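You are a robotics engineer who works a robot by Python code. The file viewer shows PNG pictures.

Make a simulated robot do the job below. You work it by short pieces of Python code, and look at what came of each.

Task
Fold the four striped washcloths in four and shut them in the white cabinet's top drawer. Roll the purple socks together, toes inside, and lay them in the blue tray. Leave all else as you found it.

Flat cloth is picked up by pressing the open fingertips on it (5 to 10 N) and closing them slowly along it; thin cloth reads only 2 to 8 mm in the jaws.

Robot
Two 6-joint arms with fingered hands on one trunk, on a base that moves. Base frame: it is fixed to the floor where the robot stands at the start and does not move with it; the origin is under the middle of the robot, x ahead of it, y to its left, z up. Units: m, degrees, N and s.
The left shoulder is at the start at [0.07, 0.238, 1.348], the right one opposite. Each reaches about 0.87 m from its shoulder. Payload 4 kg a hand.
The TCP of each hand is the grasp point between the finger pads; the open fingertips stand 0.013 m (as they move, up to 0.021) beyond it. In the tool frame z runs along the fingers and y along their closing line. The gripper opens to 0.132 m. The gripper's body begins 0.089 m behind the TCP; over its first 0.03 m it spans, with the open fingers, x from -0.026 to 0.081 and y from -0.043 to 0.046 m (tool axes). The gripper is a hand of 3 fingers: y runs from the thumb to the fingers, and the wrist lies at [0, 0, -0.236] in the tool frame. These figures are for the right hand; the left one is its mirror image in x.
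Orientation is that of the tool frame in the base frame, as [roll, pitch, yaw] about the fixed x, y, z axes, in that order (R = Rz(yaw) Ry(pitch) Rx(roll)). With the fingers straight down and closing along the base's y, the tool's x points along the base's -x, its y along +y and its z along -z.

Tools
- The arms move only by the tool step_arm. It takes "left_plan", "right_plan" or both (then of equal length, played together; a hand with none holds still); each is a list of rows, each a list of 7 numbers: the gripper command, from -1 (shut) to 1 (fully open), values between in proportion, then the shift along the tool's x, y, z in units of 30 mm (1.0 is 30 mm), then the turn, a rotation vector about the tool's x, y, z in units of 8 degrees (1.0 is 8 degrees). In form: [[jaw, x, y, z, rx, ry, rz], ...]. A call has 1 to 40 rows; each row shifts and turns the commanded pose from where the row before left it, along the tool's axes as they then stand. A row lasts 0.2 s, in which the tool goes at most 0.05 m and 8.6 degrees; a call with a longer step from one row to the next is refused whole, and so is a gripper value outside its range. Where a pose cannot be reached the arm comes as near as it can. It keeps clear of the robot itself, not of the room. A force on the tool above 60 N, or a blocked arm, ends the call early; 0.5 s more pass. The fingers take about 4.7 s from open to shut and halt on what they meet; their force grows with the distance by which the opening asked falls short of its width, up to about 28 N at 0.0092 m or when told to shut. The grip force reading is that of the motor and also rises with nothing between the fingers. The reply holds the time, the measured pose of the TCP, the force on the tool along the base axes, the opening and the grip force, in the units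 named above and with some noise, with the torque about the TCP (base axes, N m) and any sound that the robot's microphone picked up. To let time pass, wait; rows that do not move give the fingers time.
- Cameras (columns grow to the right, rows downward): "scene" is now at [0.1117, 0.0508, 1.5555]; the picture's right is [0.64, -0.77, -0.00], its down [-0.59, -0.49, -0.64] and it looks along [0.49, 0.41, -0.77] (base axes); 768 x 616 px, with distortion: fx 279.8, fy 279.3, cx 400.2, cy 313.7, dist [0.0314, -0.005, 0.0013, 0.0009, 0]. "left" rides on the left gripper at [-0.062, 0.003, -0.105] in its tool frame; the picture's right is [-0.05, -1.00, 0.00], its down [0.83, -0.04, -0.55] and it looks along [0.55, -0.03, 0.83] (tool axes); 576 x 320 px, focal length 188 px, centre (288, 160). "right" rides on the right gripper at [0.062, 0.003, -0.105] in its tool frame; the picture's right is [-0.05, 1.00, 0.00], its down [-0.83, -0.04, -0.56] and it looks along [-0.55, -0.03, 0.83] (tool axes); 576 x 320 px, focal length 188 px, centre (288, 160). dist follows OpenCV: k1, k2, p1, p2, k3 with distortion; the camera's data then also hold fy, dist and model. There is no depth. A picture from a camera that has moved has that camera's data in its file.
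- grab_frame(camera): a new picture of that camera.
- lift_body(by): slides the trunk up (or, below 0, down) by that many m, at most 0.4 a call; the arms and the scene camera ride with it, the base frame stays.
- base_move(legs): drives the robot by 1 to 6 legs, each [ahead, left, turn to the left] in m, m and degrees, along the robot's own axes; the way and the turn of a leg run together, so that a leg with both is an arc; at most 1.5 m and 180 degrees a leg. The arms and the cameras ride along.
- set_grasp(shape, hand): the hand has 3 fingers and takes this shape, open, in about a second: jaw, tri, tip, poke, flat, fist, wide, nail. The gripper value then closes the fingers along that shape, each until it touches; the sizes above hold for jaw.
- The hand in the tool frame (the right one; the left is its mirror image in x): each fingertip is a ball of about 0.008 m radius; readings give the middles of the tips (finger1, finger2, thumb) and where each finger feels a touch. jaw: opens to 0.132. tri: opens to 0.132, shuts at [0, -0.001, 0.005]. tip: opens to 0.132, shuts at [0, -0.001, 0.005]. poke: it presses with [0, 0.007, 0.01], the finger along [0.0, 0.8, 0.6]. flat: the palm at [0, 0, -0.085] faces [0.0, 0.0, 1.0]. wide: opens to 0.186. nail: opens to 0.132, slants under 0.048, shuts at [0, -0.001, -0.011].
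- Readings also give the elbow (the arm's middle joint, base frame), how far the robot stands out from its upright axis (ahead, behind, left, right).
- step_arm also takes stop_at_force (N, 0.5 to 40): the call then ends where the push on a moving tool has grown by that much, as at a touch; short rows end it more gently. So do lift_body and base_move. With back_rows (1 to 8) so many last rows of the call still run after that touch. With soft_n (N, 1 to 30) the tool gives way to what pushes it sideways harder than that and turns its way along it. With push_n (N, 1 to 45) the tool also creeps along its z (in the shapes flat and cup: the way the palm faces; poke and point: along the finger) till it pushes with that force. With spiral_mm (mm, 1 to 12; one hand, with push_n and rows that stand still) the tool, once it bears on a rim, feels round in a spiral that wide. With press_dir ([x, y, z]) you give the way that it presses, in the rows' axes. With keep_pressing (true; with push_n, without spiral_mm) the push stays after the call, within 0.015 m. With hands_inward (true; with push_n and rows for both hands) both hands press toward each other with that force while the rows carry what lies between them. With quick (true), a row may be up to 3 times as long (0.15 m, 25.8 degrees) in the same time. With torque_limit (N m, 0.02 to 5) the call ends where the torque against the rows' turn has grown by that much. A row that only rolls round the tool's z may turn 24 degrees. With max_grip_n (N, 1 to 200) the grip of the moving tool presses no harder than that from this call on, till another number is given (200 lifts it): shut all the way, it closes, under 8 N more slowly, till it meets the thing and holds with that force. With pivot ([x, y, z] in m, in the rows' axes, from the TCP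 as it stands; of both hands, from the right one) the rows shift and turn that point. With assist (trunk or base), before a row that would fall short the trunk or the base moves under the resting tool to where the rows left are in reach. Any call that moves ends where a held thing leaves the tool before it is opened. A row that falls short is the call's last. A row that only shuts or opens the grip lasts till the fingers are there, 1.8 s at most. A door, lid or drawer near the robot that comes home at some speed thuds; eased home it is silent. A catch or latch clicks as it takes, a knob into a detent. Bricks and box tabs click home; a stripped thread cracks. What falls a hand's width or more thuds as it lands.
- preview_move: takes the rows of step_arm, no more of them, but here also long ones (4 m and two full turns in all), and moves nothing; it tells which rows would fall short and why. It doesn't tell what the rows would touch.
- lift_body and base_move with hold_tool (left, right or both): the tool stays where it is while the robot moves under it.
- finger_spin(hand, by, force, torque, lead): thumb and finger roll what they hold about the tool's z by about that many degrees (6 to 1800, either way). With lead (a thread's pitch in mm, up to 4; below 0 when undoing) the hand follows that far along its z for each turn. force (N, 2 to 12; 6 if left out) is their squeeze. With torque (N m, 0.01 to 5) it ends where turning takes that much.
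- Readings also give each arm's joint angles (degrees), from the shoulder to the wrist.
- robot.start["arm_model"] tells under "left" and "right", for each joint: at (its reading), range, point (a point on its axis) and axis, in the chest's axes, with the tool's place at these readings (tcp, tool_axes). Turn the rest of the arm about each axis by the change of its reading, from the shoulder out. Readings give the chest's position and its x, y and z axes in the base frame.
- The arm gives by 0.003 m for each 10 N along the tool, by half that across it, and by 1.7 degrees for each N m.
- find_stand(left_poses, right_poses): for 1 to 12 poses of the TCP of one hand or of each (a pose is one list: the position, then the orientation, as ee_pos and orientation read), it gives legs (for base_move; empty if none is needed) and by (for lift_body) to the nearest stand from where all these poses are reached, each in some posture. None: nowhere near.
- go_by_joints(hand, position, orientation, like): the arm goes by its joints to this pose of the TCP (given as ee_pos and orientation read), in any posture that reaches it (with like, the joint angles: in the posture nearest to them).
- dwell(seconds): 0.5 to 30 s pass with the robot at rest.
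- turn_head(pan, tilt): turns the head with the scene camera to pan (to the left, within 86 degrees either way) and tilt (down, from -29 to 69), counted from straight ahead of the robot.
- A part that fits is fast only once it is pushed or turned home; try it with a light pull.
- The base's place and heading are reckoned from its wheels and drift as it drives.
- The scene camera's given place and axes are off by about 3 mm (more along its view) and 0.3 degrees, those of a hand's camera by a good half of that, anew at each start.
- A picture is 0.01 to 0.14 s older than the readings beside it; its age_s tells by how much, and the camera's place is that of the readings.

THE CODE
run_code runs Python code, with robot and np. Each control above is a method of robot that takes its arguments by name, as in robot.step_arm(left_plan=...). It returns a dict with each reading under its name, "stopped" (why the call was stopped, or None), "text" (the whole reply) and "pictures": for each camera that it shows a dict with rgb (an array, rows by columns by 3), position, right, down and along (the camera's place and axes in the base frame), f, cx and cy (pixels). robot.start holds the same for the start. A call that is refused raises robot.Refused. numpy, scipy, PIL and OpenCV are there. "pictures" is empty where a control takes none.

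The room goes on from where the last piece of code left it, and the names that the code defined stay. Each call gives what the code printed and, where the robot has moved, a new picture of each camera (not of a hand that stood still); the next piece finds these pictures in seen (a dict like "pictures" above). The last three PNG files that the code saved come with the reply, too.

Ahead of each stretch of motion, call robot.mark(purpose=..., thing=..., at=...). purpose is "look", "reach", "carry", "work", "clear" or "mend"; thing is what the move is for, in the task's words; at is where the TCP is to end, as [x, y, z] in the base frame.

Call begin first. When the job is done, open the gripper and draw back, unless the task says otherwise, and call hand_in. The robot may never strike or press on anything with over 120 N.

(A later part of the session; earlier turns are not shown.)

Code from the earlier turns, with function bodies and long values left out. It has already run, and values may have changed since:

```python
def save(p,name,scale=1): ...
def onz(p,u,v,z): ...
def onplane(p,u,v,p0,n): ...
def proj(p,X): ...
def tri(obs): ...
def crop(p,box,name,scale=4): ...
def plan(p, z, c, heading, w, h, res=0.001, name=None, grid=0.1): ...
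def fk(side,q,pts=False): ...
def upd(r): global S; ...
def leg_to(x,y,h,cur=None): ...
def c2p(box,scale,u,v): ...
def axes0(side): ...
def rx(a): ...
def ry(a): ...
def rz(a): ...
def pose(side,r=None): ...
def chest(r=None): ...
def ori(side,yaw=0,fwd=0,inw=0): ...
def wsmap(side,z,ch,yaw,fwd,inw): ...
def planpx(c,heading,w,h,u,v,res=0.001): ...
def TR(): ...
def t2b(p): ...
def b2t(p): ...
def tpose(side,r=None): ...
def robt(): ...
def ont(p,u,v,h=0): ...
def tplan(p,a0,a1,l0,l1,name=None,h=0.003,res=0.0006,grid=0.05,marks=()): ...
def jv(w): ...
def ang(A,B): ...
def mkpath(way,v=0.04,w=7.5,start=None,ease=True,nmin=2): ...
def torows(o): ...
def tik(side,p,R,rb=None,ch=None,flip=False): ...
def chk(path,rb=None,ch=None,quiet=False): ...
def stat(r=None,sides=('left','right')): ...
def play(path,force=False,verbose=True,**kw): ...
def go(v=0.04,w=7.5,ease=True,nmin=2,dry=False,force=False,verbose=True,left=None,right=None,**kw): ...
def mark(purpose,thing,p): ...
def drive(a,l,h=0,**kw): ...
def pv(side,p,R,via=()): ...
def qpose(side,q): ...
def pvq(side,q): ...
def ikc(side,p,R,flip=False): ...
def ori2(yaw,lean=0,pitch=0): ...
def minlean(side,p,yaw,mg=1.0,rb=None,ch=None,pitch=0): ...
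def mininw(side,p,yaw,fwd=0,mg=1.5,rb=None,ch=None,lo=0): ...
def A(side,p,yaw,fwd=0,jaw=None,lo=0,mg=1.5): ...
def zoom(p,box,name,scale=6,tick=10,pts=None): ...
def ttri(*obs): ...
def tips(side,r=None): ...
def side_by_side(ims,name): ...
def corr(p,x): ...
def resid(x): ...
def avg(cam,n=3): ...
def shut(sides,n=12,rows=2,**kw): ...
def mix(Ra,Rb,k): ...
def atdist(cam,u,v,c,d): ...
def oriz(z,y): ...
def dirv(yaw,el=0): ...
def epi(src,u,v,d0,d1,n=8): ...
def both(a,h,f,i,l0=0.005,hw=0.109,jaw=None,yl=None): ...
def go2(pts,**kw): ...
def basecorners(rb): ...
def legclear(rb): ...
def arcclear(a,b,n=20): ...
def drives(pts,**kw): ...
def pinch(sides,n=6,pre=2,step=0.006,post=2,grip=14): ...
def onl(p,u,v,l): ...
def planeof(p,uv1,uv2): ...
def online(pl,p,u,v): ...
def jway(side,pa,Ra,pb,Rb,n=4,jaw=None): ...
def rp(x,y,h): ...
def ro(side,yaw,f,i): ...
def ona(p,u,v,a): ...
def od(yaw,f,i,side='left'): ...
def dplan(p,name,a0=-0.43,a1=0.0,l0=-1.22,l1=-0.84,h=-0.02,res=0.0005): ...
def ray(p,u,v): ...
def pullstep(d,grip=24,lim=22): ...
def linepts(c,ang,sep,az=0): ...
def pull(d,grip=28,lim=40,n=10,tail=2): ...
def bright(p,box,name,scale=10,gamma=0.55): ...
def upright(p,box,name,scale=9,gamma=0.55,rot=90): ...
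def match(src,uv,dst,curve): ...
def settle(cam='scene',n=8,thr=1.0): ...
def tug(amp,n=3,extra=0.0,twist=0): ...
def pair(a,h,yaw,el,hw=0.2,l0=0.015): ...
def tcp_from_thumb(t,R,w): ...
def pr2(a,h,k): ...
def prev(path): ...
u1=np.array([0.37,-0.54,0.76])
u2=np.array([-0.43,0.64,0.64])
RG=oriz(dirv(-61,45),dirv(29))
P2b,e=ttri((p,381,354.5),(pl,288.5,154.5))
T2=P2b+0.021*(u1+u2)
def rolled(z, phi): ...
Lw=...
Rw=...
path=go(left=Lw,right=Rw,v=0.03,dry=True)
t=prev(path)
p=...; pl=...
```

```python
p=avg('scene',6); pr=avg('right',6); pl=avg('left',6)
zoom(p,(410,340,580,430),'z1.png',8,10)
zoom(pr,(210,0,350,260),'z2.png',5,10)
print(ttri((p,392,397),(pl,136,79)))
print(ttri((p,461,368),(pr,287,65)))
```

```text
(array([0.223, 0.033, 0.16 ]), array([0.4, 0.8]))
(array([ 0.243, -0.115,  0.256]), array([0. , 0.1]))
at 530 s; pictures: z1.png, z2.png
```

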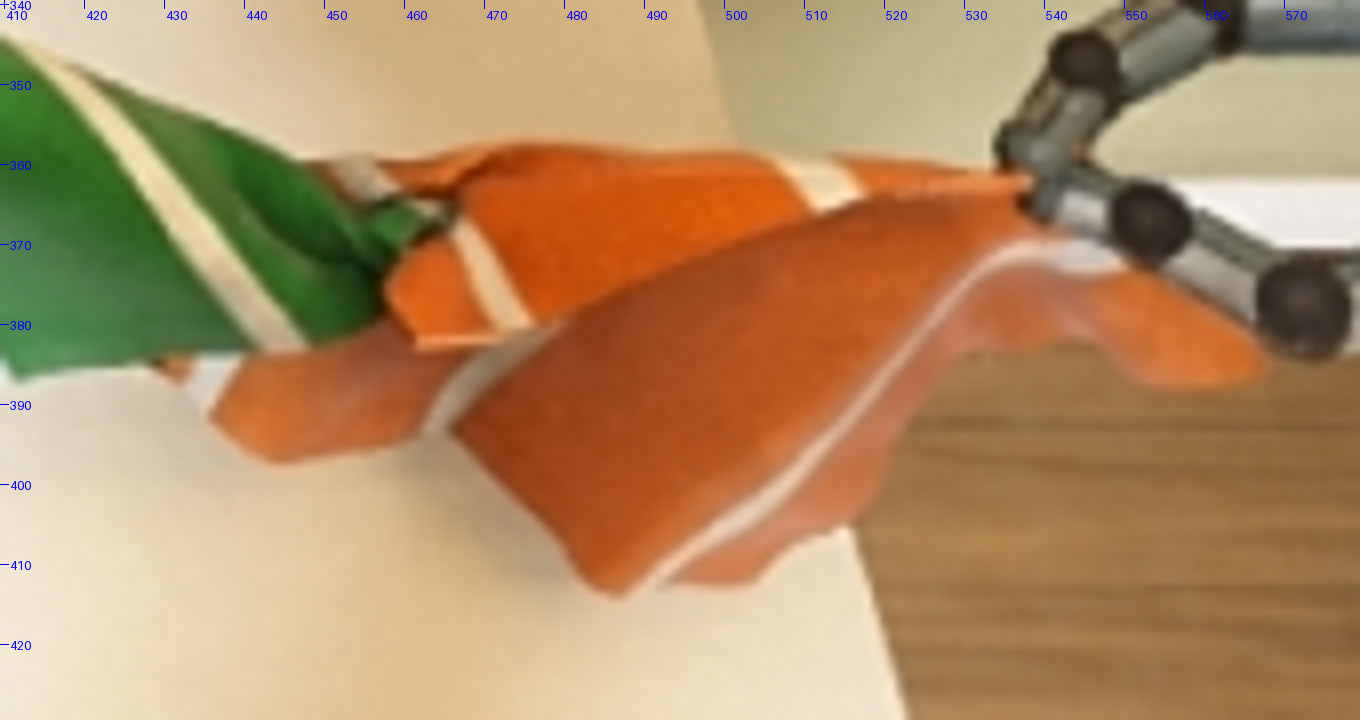

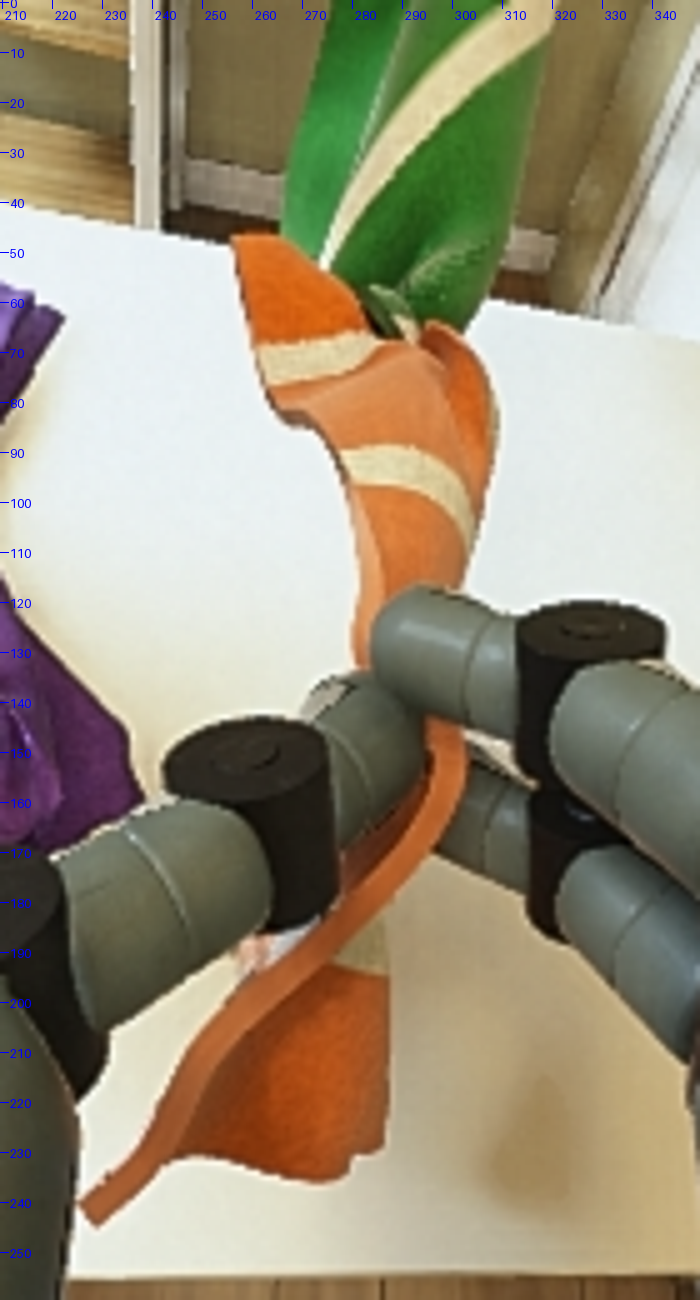

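```python
print(np.round(tpose('right')[1],2)); print(np.round(rolled(dirv(78,-28),0),2))
Lw=[((0.255,0.105,0.37),rolled(dirv(-70,-22),114),None),((0.278,0.092,0.345),rolled(dirv(-70,-25),118),None),((0.31,0.087,0.297),rolled(dirv(-70,-28),124),None),((0.35,0.087,0.25),rolled(dirv(-70,-30),130),None)]
Rw=[((0.197,-0.275,0.282),rolled(dirv(80,-27),0),None),((0.25,-0.283,0.24),rolled(dirv(78,-28),8),None),((0.32,-0.285,0.185),rolled(dirv(75,-29),16),None),((0.385,-0.285,0.128),rolled(dirv(72,-30),22),None)]
path=go(left=Lw,right=Rw,v=0.02,dry=True); t=prev(path); print(t)
for rb in [(-0.10,0.018,0),(-0.085,0.018,0)]:
    print(rb,np.round(tik('left',*Lw[-1][:2],rb=rb)[0]),np.round(tik('right',*Rw[-1][:2],rb=rb)[0]),np.round(tik('right',(0.49,-0.285,0.032),rolled(dirv(70,-33),35),rb=rb)[0]),np.round(tik('left',(0.51,0.085,0.13),rolled(dirv(-70,-33),135),rb=rb)[0]))
```

```text
[[-0.23  0.97  0.12]
 [ 0.47  0.    0.88]
 [ 0.85  0.26 -0.45]]
[[ 0.1   0.98  0.18]
 [ 0.46 -0.21  0.86]
 [ 0.88  0.   -0.47]]
left rows 17 min margin 5.6 at row 2 [  8.  22.   0. 125.  79. -79. 166.] end q [ 16.   4.   0.  98.  59. -85. 161.] max joint step 3 min elbow h 0.26
right rows 17 min margin 21.0 at row 17 [ 32.  27.   0.  41.  83. -86.  10.] end q [ 32.  27.   0.  41.  83. -86.  10.] max joint step 11 min elbow h 0.32
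every row is in reach
left fingertips at the last pose, as now bent (base frame): [[-0.681, 1.013, 1.014], [-0.666, 0.999, 1.027], [-0.674, 1.015, 1.03]]
right fingertips at the last pose, as now bent (base frame): [[-0.316, 1.09, 0.911], [-0.308, 1.081, 0.891], [-0.314, 1.076, 0.906]]
Traceback (most recent call last):
  File "code202", line 6, in <module>
    print(rb,np.round(tik('left',*Lw[-1][:2],rb=rb)[0]),np.round(tik('right',*Rw[-1][:2],rb=rb)[0]),np.round(tik('right',(0.49,-0.285,0.032),rolled(dirv(70,-33),35),rb=rb)[0]),np.round(tik('left',(0.51,0.085,0.13),rolled(dirv(-70,-33),135),rb=rb)[0]))
                                                                                                    ~~~~~~~~^^^^^^^^^^^^^^^^^^^^^^^^^^^^^^^^^^^^^^^^^^^^^^^^^^^^^^^^^^^^^^^^^^^
TypeError: loop of ufunc does not support argument 0 of type NoneType which has no callable rint method
at 530 s; pictures: scene
```

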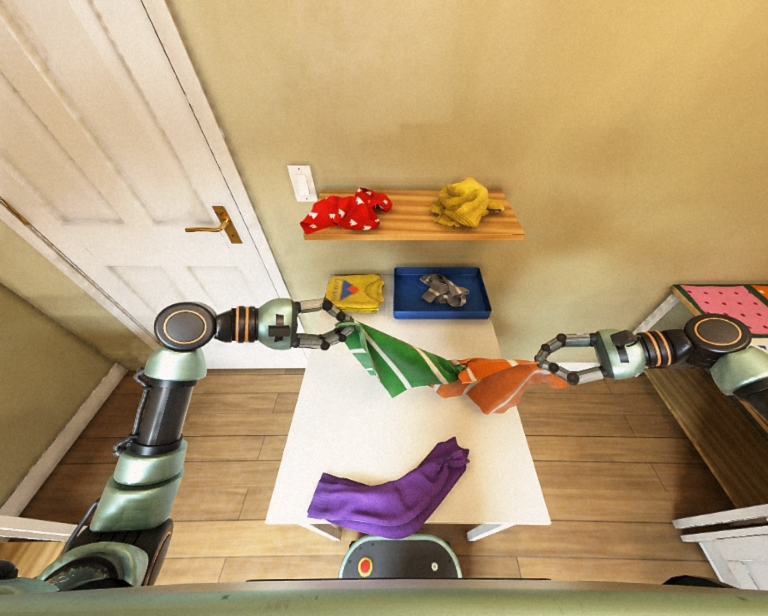

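```python
def q_(s,p,R,rb=None,ch=None):
    q,m,e=tik(s,p,R,rb,ch)
    return 'none' if q is None else '%s m%.0f'%(np.round(q).astype(int),m)
for rb,ch in [((-0.10,0.018,0),1.345),((-0.07,0.018,0),1.345),((-0.07,0.0,0),1.345),((-0.09,0.018,0),1.28)]:
    print(rb,ch)
    print('  ',q_('left',*Lw[-1][:2],rb,ch),q_('right',*Rw[-1][:2],rb,ch))
    print('  ',q_('right',(0.49,-0.285,0.032),rolled(dirv(70,-33),35),rb,ch),q_('right',(0.49,-0.285,0.032),rolled(dirv(60,-36),35),rb,ch),q_('left',(0.51,0.085,0.13),rolled(dirv(-70,-33),135),rb,ch))
    print('  ',q_('right',(0.25,-0.335,0.01),ori2(84,-14,42),rb,ch),q_('left',(0.42,-0.05,0.28),rolled(dirv(-70,-30),130),rb,ch))
```

```text
(-0.1, 0.018, 0) 1.345
   [ -2   8   0 120  61 -85 166] m6 [  5  36   0  74  98 -79  19] m36
   none [ 29  22   0  34  80 -69  20] m14 [ 24   2   0  66  57 -74 146] m14
   [ -19   42    0   82   94  -62 -119] m47 [ 11 -25   0 105  30 -92 158] m-16
(-0.07, 0.018, 0) 1.345
   [ -7   9   0 125  62 -84 166] m6 [ -2  40   0  80 102 -75  19] m40
   none [ 19  24   0  48  82 -69  26] m28 [ 18   2   0  75  57 -75 148] m12
   [ -26   45    0   85   98  -58 -121] m40 [  5 -29   0 112  27 -95 155] m-20
(-0.07, 0.0, 0) 1.345
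   [ -8  15   0 125  67 -80 167] m5 [ -3  38   0  83 100 -74  21] m41
   [ 31  22   0  27  81 -77  10] m7 [ 18  23   0  51  81 -67  28] m31 [ 18   5   0  75  59 -76 148] m15
   [ -26   43    0   88   95  -57 -118] m40 [  6 -25   0 113  31 -95 158] m-15
(-0.09, 0.018, 0) 1.28
   [  2  10   0 128  63 -91 177] m-5 [  0  45   0  88 105 -75  29] m40
   [ 29  26   0  43  81 -82  23] m23 [ 18  27   0  60  81 -72  38] m37 [ 22   2   0  80  55 -81 156] m14
   [ -30   57    0   96  106  -53 -112] m36 [  15  -30    0  113   26 -101  163] m-20
at 530 s; pictures: none, as the robot has not moved
```

```python
d=0.088
Lw=[((0.255,0.105+0.06,0.37),rolled(dirv(-68,-22),114),None),((0.278,0.092+d,0.345),rolled(dirv(-66,-25),118),None),((0.31,0.087+d,0.297),rolled(dirv(-64,-28),124),None),((0.35,0.087+d,0.25),rolled(dirv(-62,-30),130),None)]
Rw=[((0.197,-0.275+0.06,0.282),rolled(dirv(80,-27),0),None),((0.25,-0.283+d,0.24),rolled(dirv(78,-28),8),None),((0.32,-0.285+d,0.185),rolled(dirv(75,-29),16),None),((0.385,-0.285+d,0.128),rolled(dirv(72,-30),22),None)]
rb=(-0.07,-0.025,0)
print(q_('left',*Lw[-1][:2],rb),q_('right',*Rw[-1][:2],rb),q_('right',(0.49,-0.197,0.032),rolled(dirv(70,-33),35),rb),q_('left',(0.51,0.175,0.13),rolled(dirv(-62,-33),135),rb))
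path=go(left=Lw,right=Rw,v=0.02,dry=True); t=prev(path); print(t)
if 'every row is in reach' in t:
    mark('work','orange striped washcloth',Rw[-1][0])
    r=play(path); settle(n=6)
    p=avg('scene',4); pr=avg('right',3)
    zoom(p,(280,260,560,470),'z1.png',4,20); save(pr,'r.png',1.5)
```

```text
[-21  57   0 123  97 -44 165] m7 [ -4  23   0  95  82 -73  33] m33 [ 20  13   0  51  73 -71  26] m23 [ 14  19   0  76  73 -71 149] m23
left rows 18 min margin 5.8 at row 13 [  7.  27.   0. 111.  78. -75. 166.] end q [ 11.  20.   0. 101.  71. -76. 165.] max joint step 6 min elbow h 0.28
right rows 18 min margin 31.1 at row 5 [-13.  60.   0. 113. 118. -63.  15.] end q [ 25.  20.   0.  58.  78. -80.  21.] max joint step 8 min elbow h 0.29
every row is in reach
left fingertips at the last pose, as now bent (base frame): [[-0.769, 1.004, 1.014], [-0.752, 0.993, 1.027], [-0.762, 1.007, 1.029]]
right fingertips at the last pose, as now bent (base frame): [[-0.404, 1.082, 0.911], [-0.395, 1.073, 0.891], [-0.402, 1.068, 0.905]]
left rows 18 min margin 5.8 at row 13 [  7.  27.   0. 111.  78. -75. 166.] end q [ 11.  20.   0. 101.  71. -76. 165.] max joint step 6 min elbow h 0.28
right rows 18 min margin 31.1 at row 5 [-13.  60.   0. 113. 118. -63.  15.] end q [ 25.  20.   0.  58.  78. -80.  21.] max joint step 8 min elbow h 0.29
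left err mm [-1.3  0.6 -0.6] deg 0.3
right err mm [-0.4  0.4 -0.1] deg 0.5
left p [0.349 0.176 0.249] F [1.9 2.1 0.3] w 0.0 grip 12.9 tip h [0.229 0.24  0.244]
right p [ 0.385 -0.197  0.128] F [ 0.1 -0.2 -1. ] w 0.0 grip 20.0 tip h [0.125 0.104 0.119]
t 534.2 chest 1.345 stopped None ["left joints allow a turn about the tool's z of: [330.0, 0.0]", "right joints allow a turn about the tool's z of: [150.0, -190.0]"]
diff 246; diff 27; diff 0;
at 535 s; pictures: scene, right, left, z1.png, r.png
```

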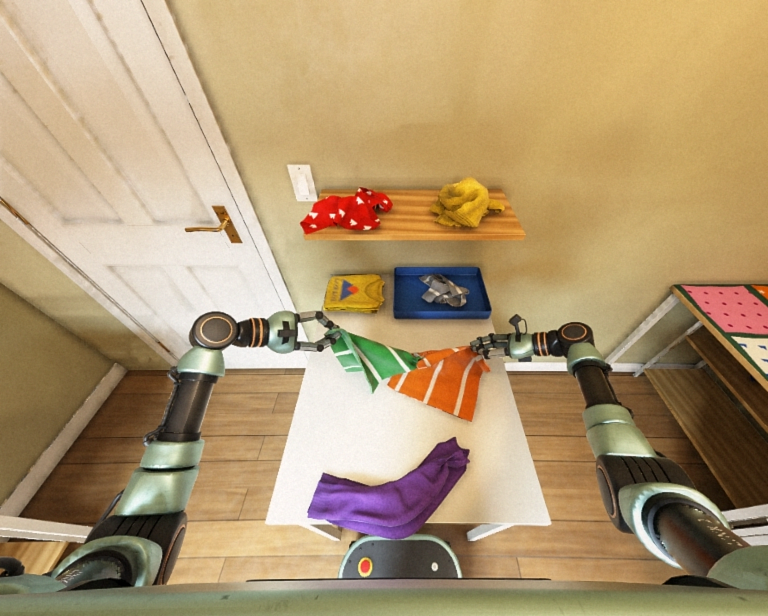

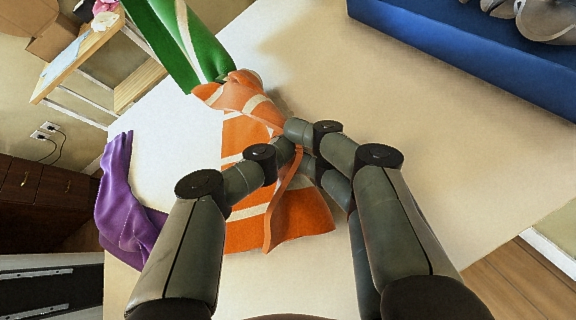

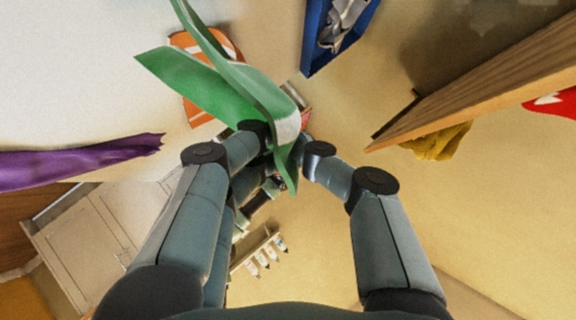

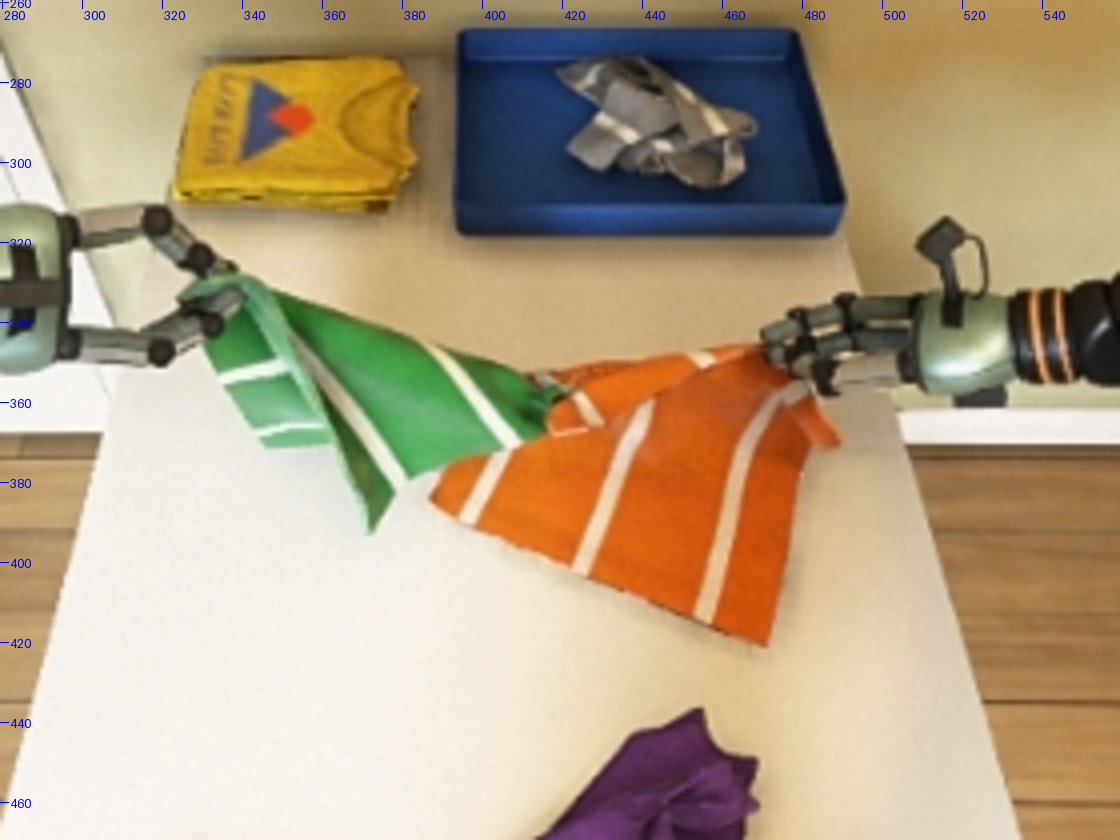

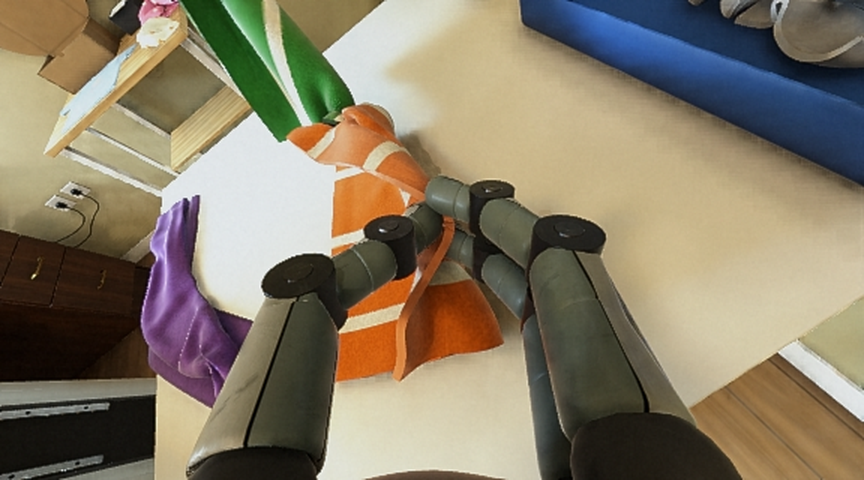

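```python
p=avg('scene',5); pr=avg('right',4); pl=avg('left',4)
print('O2',ont(p,386.5,384,0.003),'O4',ont(p,471.5,421,0.003), 'O4 r',ont(pr,335,230,0.003))
print('link',ttri((p,417,358),(pr,226,77)))
print('P1',ttri((p,372,393),(pl,134,56)))
print('O1',ttri((p,418,368),(pr,191,92)))
print('O5',ttri((p,488,371),(pr,266,253)))
print(ont(pr,222,112,0.003),ont(pr,223,250,0.003))
```

```text
O2 [0.339 0.056 0.003] O4 [ 0.229 -0.182  0.003] O4 r [ 0.368 -0.235  0.003]
link (array([ 0.371, -0.033,  0.098]), array([0.3, 0.6]))
P1 (array([0.29 , 0.094, 0.043]), array([0.1, 0.3]))
O1 (array([ 0.329, -0.034,  0.112]), array([0.2, 0.4]))
O5 (array([ 0.328, -0.23 ,  0.097]), array([1.4, 5.6]))
[0.316 0.05  0.003] [ 0.229 -0.176  0.003]
at 535 s; pictures: none, as the robot has not moved
```

```python
Lw=[((0.29,0.177,0.315),rolled(dirv(-66,-26),120),None),((0.175,0.175,0.35),rolled(dirv(-66,-22),110),None)]
Rw=[((0.335,-0.197,0.178),rolled(dirv(75,-29),16),None),((0.255,-0.19,0.218),rolled(dirv(80,-28),10),None)]
path=go(left=Lw,right=Rw,v=0.022,dry=True); t=prev(path); print(t)
if 'every row is in reach' in t:
    mark('mend','orange striped washcloth',Rw[-1][0])
    r=play(path); settle(n=8)
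    p=avg('scene',4); pr=avg('right',3); pl=avg('left',3)
    zoom(p,(280,300,560,490),'z1.png',4,20); save(pr,'r.png',1.5); save(pl,'l.png',1.5)
```

```text
left rows 12 min margin -50.0 at row 11 None end q None max joint step 17 min elbow h 0.28
right rows 12 min margin 31.3 at row 1 [ 23.  20.   0.  61.  78. -80.  22.] end q [  2.  35.   0.  98.  95. -81.  25.] max joint step 5 min elbow h 0.30
left hand would fall short: row 11, 12 (row 11: the arm can't take that pose from this posture; short by 0.015 m and 1.0 degrees; the last pose is in reach with the trunk moved by 0.05 m; with assist the robot looks for a place from which the rows are in reach)
left fingertips at the last pose, as now bent (base frame): [[-0.752, 0.836, 1.118], [-0.737, 0.818, 1.124], [-0.744, 0.833, 1.133]]
right fingertips at the last pose, as now bent (base frame): [[-0.4, 0.949, 1.003], [-0.39, 0.946, 0.982], [-0.395, 0.938, 0.995]]
at 535 s; pictures: scene
```

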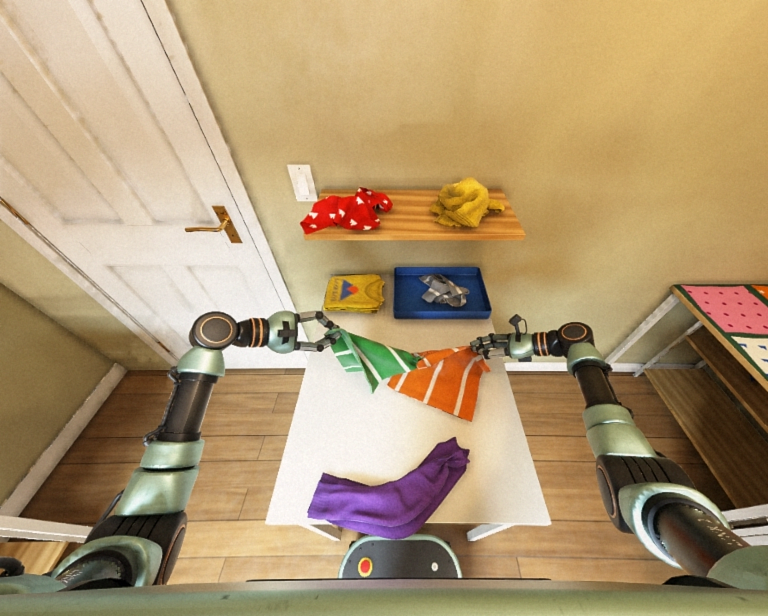

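```python
Lw=[((0.29,0.177,0.315),rolled(dirv(-70,-20),122),None),((0.175,0.175,0.35),rolled(dirv(-80,-10),120),None)]
path=go(left=Lw,right=Rw,v=0.022,dry=True); t=prev(path); print(t)
if 'every row is in reach' in t:
    mark('mend','orange striped washcloth',Rw[-1][0])
    r=play(path); settle(n=8)
    p=avg('scene',4); pr=avg('right',3); pl=avg('left',3)
    zoom(p,(280,300,560,490),'z1.png',4,20); save(pr,'r.png',1.5); save(pl,'l.png',1.5)
```

```text
left rows 12 min margin 7.1 at row 1 [ 10.  22.   0. 102.  73. -75. 165.] end q [-17.  59.   0. 123. 131. -54. 129.] max joint step 7 min elbow h 0.28
right rows 12 min margin 31.3 at row 1 [ 23.  20.   0.  61.  78. -80.  22.] end q [  2.  35.   0.  98.  95. -81.  25.] max joint step 5 min elbow h 0.30
every row is in reach
left fingertips at the last pose, as now bent (base frame): [[-0.747, 0.836, 1.117], [-0.739, 0.816, 1.128], [-0.744, 0.832, 1.133]]
right fingertips at the last pose, as now bent (base frame): [[-0.4, 0.949, 1.003], [-0.39, 0.946, 0.982], [-0.395, 0.938, 0.995]]
left rows 12 min margin 7.1 at row 1 [ 10.  22.   0. 102.  73. -75. 165.] end q [-17.  59.   0. 123. 131. -54. 129.] max joint step 7 min elbow h 0.28
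right rows 12 min margin 31.3 at row 1 [ 23.  20.   0.  61.  78. -80.  22.] end q [  2.  35.   0.  98.  95. -81.  25.] max joint step 5 min elbow h 0.30
left err mm [ 0.6  0.1 -0.1] deg 0.3
right err mm [ 0.4 -1.1  0.3] deg 0.6
left p [0.176 0.175 0.35 ] F [ 3.3  3.  -1.2] w 0.0 grip 13.2 tip h [0.331 0.341 0.347]
right p [ 0.255 -0.191  0.218] F [ 0.3 -0.  -1. ] w 0.0 grip 20.6 tip h [0.218 0.195 0.209]
t 538.1 chest 1.345 stopped None ["left joints allow a turn about the tool's z of: [300.0, -40.0]", "right joints allow a turn about the tool's z of: [140.0, -190.0]"]
diff 455; diff 258; diff 71; diff 2;
at 542 s; pictures: scene, right, left, z1.png, r.png, l.png
```

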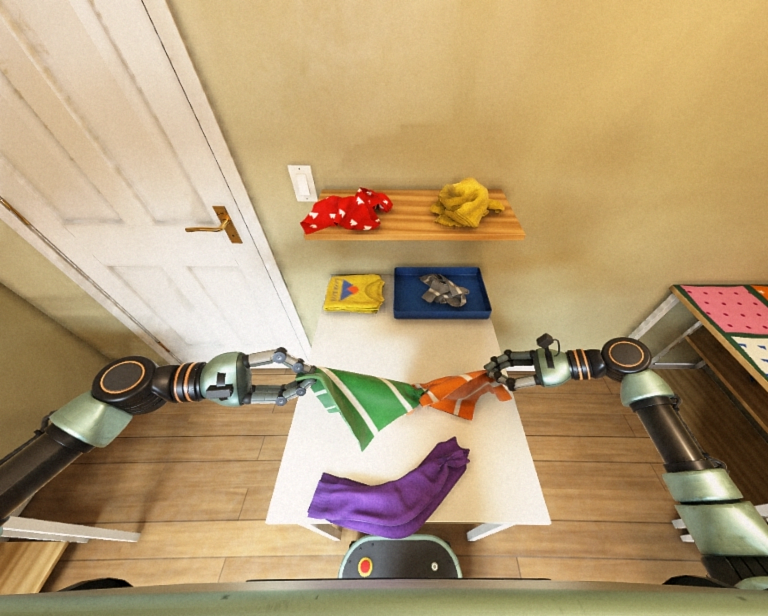

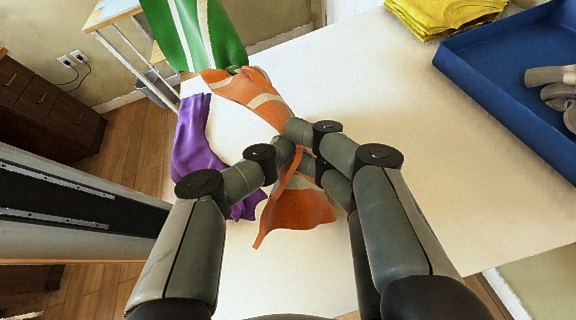

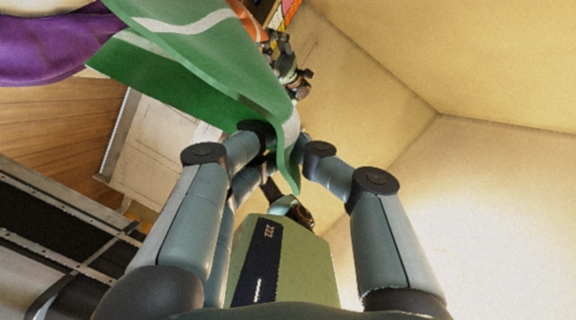

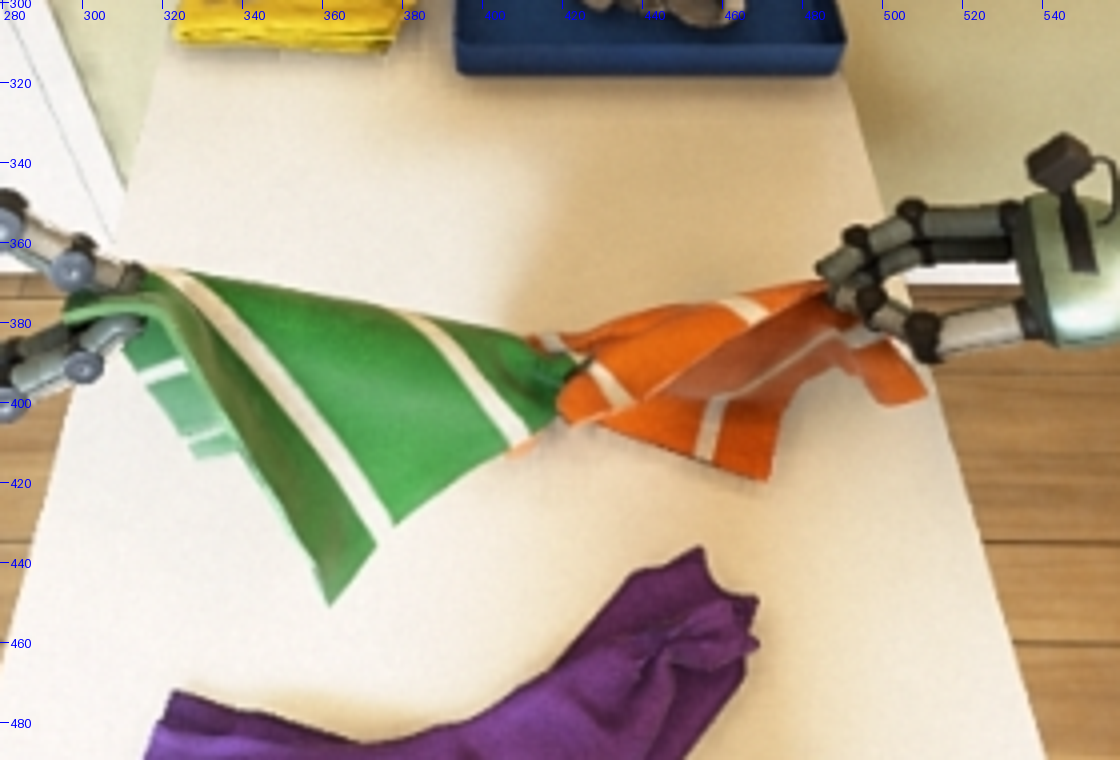

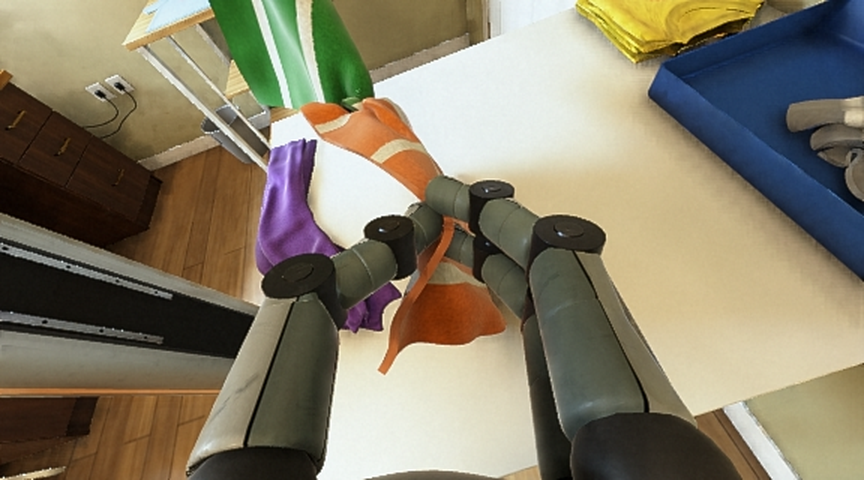

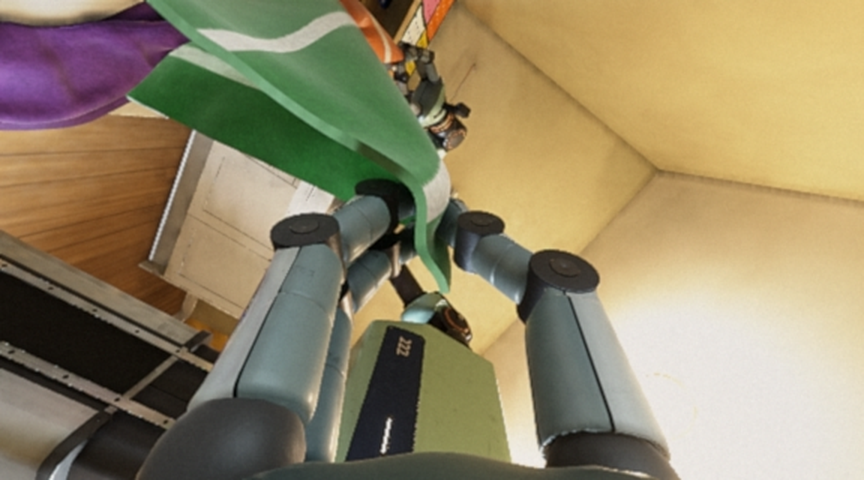

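```python
print(ont(p,408,413,0.01),ont(p,471,419,0.003))
Lw=[((0.205,0.175,0.318),rolled(dirv(-78,-15),124),None),((0.275,0.175,0.275),rolled(dirv(-72,-23),130),None),((0.345,0.175,0.24),rolled(dirv(-64,-28),130),None)]
Rw=[((0.29,-0.195,0.192),rolled(dirv(78,-28),13),None),((0.355,-0.197,0.14),rolled(dirv(75,-29),18),None),((0.405,-0.197,0.105),rolled(dirv(72,-30),24),None)]
path=go(left=Lw,right=Rw,v=0.02,dry=True); t=prev(path); print(t)
if 'every row is in reach' in t:
    mark('work','orange striped washcloth',Rw[-1][0])
    r=play(path); settle(n=8)
    p=avg('scene',4); pr=avg('right',3); pl=avg('left',3)
    zoom(p,(280,280,560,470),'z1.png',4,20); save(pr,'r.png',1.5); save(pl,'l.png',1.5)
```

```text
[ 0.247 -0.007  0.01 ] [ 0.234 -0.181  0.003]
left rows 13 min margin 11.3 at row 13 [ 10.  21.   0.  99.  75. -75. 161.] end q [ 10.  21.   0.  99.  75. -75. 161.] max joint step 7 min elbow h 0.28
right rows 13 min margin 23.0 at row 13 [ 32.  17.   0.  43.  77. -79.  15.] end q [ 32.  17.   0.  43.  77. -79.  15.] max joint step 5 min elbow h 0.29
every row is in reach
left fingertips at the last pose, as now bent (base frame): [[-0.768, 1.001, 1.006], [-0.751, 0.989, 1.018], [-0.761, 1.003, 1.021]]
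right fingertips at the last pose, as now bent (base frame): [[-0.406, 1.102, 0.888], [-0.398, 1.092, 0.868], [-0.404, 1.088, 0.883]]
left rows 13 min margin 11.3 at row 13 [ 10.  21.   0.  99.  75. -75. 161.] end q [ 10.  21.   0.  99.  75. -75. 161.] max joint step 7 min elbow h 0.28
right rows 13 min margin 23.0 at row 13 [ 32.  17.   0.  43.  77. -79.  15.] end q [ 32.  17.   0.  43.  77. -79.  15.] max joint step 5 min elbow h 0.29
left err mm [ 0.3 -0.4  0.3] deg 0.2
right err mm [ 0.5  0.4 -0.5] deg 0.5
left p [0.345 0.175 0.24 ] F [ 2.1  2.4 -0.1] w 0.0 grip 12.6 tip h [0.22  0.231 0.235]
right p [ 0.406 -0.197  0.104] F [ 0.1 -0.2 -0.8] w 0.0 grip 19.9 tip h [0.102 0.08  0.096]
t 545.5 chest 1.345 stopped None ["left joints allow a turn about the tool's z of: [330.0, -10.0]", "right joints allow a turn about the tool's z of: [150.0, -180.0]"]
diff 8;
at 547 s; pictures: scene, right, left, z1.png, r.png, l.png
```

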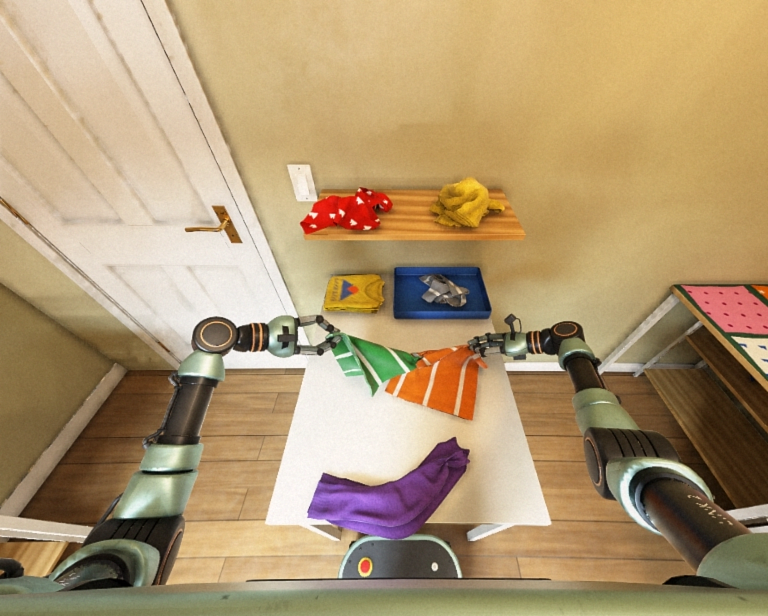

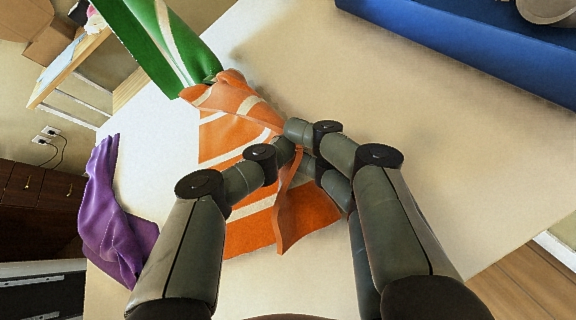

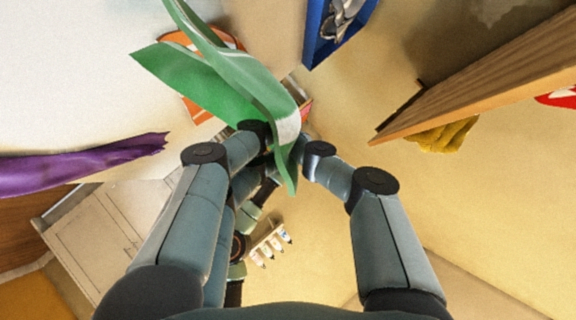

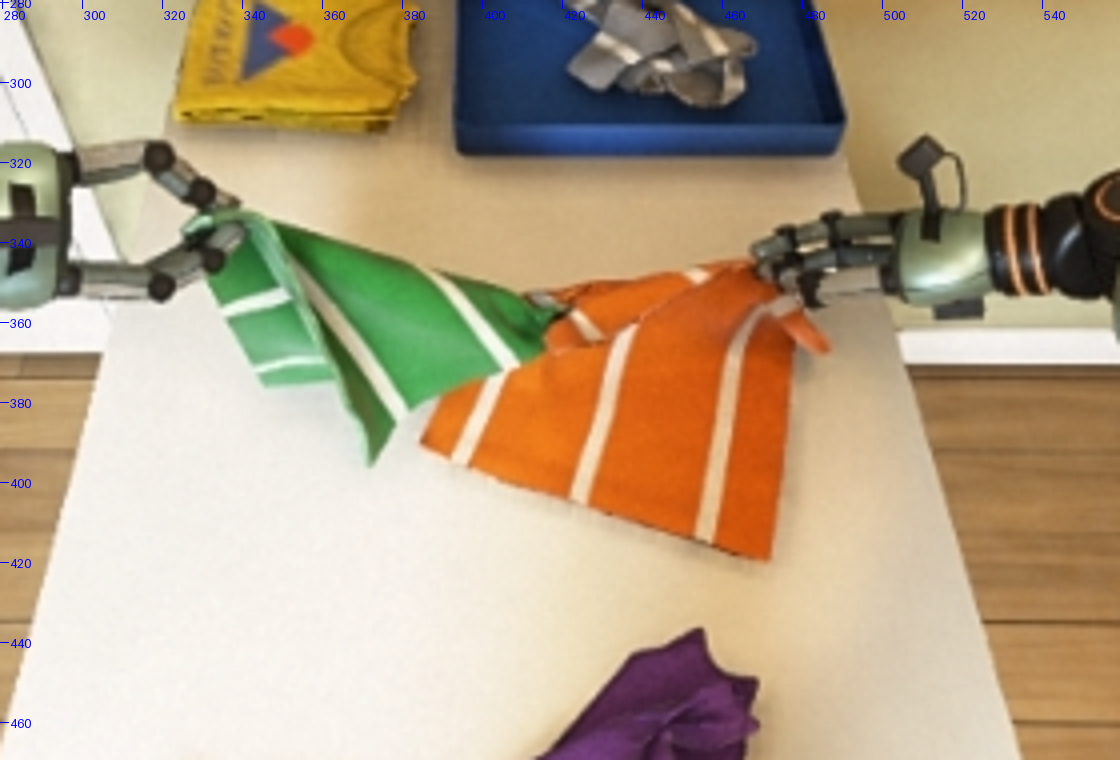

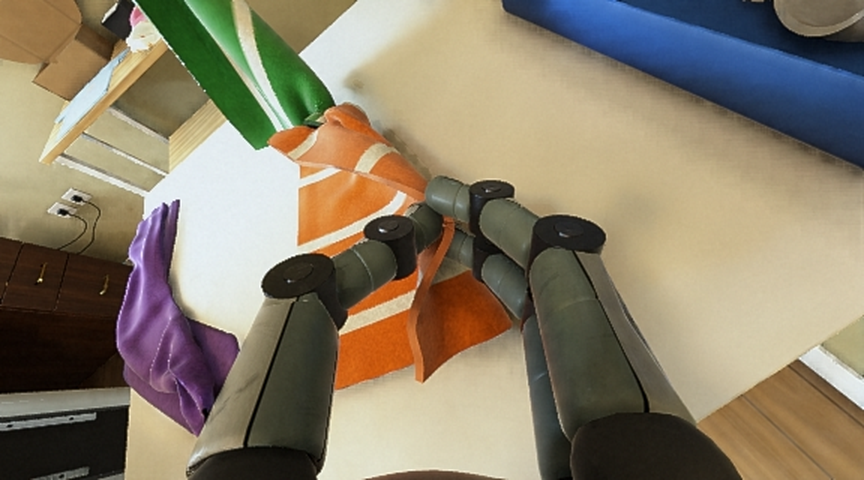

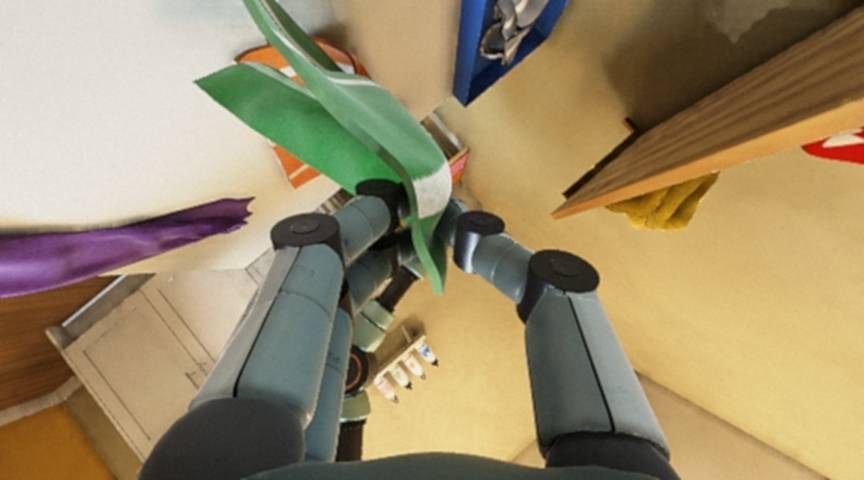

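```python
print(ont(p,384.5,390,0.003),ont(p,472,419,0.003))
rb=(-0.07,-0.02,0)
print(q_('left',*tpose('left'),rb),q_('right',*tpose('right'),rb))
print(q_('right',(0.51,-0.185,0.032),rolled(dirv(66,-33),35),rb),q_('left',(0.50,0.05,0.25),rolled(dirv(-65,-25),130),rb),q_('left',(0.46,-0.01,0.27),rolled(dirv(-72,-20),130),rb))
mark('work','orange striped washcloth',tpose('right')[0])
r=drive(-0.07,-0.02,0,hold_tool='both')
stat(); print(robt())
p=avg('scene',4); zoom(p,(250,300,580,540),'z1.png',3.5,20)
```

```text
[0.319 0.061 0.003] [ 0.234 -0.184  0.003]
[-21  53   0 121  99 -47 158] m14 [  0  21   0  86  80 -74  29] m30
[ 22  11   0  49  72 -67  28] m22 [ 14   5   0  97  62 -77 160] m12 [ 11  -3   0 101  62 -82 157] m6
robot at [-0.069 -0.025  0.   ] None
left p [0.346 0.174 0.24 ] F [ 2.6  2.3 -0.1] w 0.0 grip 13.3 tip h [0.22  0.231 0.235]
right p [ 0.406 -0.197  0.105] F [ 0.2 -0.2 -0.9] w 0.0 grip 19.4 tip h [0.102 0.081 0.097]
t 549.9 chest 1.345 stopped None []
[-0.069 -0.025  0.   ]
at 550 s; pictures: scene, z1.png
```

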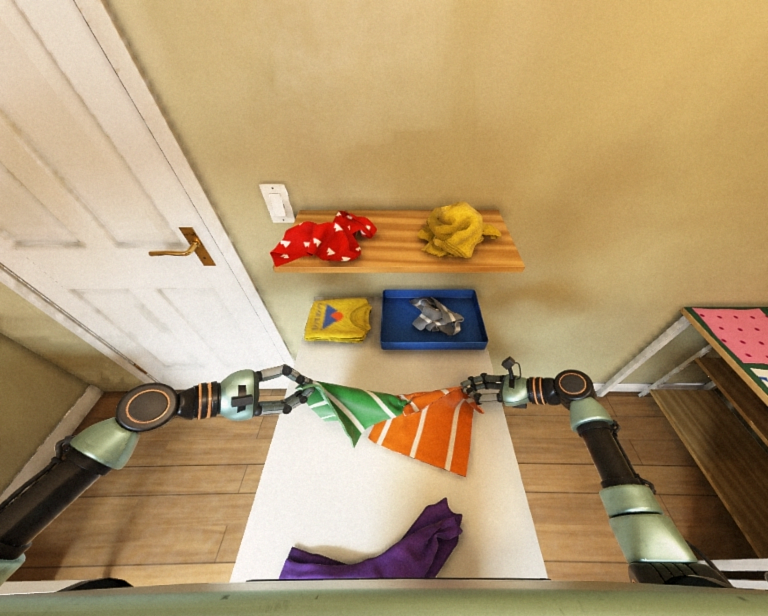

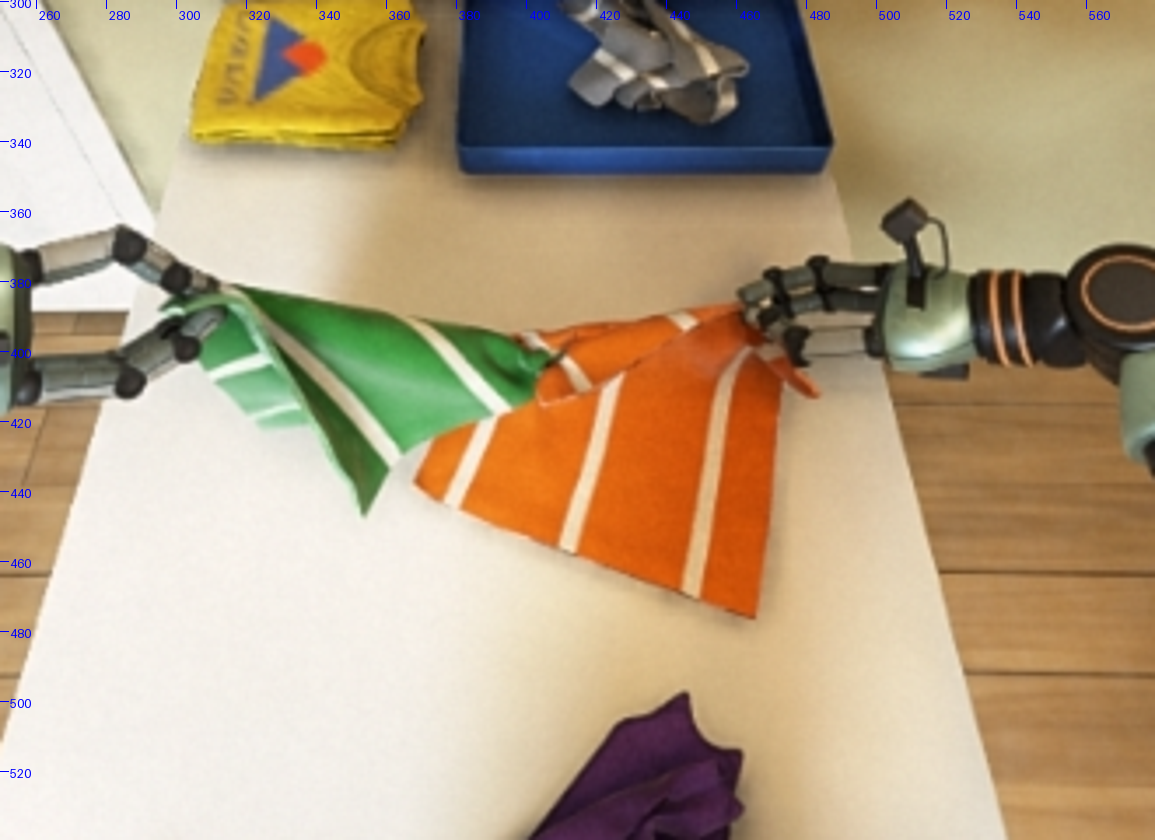

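```python
Lw=[((0.43,0.125,0.245),rolled(dirv(-64,-27),130),None),((0.50,0.055,0.245),rolled(dirv(-66,-24),130),None)]
Rw=[((0.462,-0.195,0.066),rolled(dirv(70,-32),36),None),((0.502,-0.19,0.033),rolled(dirv(68,-34),46),None)]
# lowest points of the right hand at the end
Rr=Rw[-1][1]; pr_=np.array(Rw[-1][0])
for q,rad in [((-0.012,0.008,0.005),0.008),((-0.012,0.025,-0.015),0.012),((-0.012,0.04,-0.05),0.013),((-0.028,0.046,-0.09),0.0),((0,0,-0.236),0.055)]:
    print(np.round(pr_+Rr@np.array(q)-[0,0,rad],3))
path=go(left=Lw,right=Rw,v=0.018,dry=True); t=prev(path); print(t)
if 'every row is in reach' in t:
    mark('work','orange striped washcloth',Rw[-1][0])
    r=play(path); settle(n=8)
    p=avg('scene',4); pr=avg('right',3); pl=avg('left',3)
    zoom(p,(290,310,530,500),'z1.png',5,20); save(pr,'r.png',1.5); save(pl,'l.png',1.5)
```

```text
[ 0.498 -0.192  0.011]
[ 0.5   -0.218  0.008]
[ 0.496 -0.255  0.017]
[ 0.474 -0.291  0.04 ]
[ 0.429 -0.371  0.11 ]
left rows 13 min margin 8.0 at row 6 [ -1.  27.   0. 111.  79. -69. 164.] end q [ 14.   7.   0.  95.  66. -77. 158.] max joint step 6 min elbow h 0.26
right rows 13 min margin 22.2 at row 13 [ 21.  11.   0.  51.  71. -69.  39.] end q [ 21.  11.   0.  51.  71. -69.  39.] max joint step 3 min elbow h 0.27
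every row is in reach
left fingertips at the last pose, as now bent (base frame): [[-0.662, 1.166, 1.01], [-0.646, 1.153, 1.023], [-0.656, 1.168, 1.026]]
right fingertips at the last pose, as now bent (base frame): [[-0.418, 1.2, 0.812], [-0.414, 1.182, 0.796], [-0.42, 1.185, 0.811]]
left rows 13 min margin 8.0 at row 6 [ -1.  27.   0. 111.  79. -69. 164.] end q [ 14.   7.   0.  95.  66. -77. 158.] max joint step 6 min elbow h 0.26
right rows 13 min margin 22.2 at row 13 [ 21.  11.   0.  51.  71. -69.  39.] end q [ 21.  11.   0.  51.  71. -69.  39.] max joint step 3 min elbow h 0.27
left err mm [-0.8 -0.5  0.9] deg 0.2
right err mm [ 0.1 -0.3 -0.3] deg 0.3
left p [0.499 0.054 0.246] F [2.4 2.8 0. ] w 0.0 grip 13.6 tip h [0.225 0.237 0.241]
right p [ 0.502 -0.19   0.033] F [-0.1 -0.5 -0.6] w 0.0 grip 20.2 tip h [0.026 0.009 0.025]
t 553.6 chest 1.345 stopped None ["left joints allow a turn about the tool's z of: [330.0, -10.0]", "right joints allow a turn about the tool's z of: [130.0, -210.0]"]
diff 133; diff 112; diff 0;
at 555 s; pictures: scene, right, left, z1.png, r.png, l.png
```

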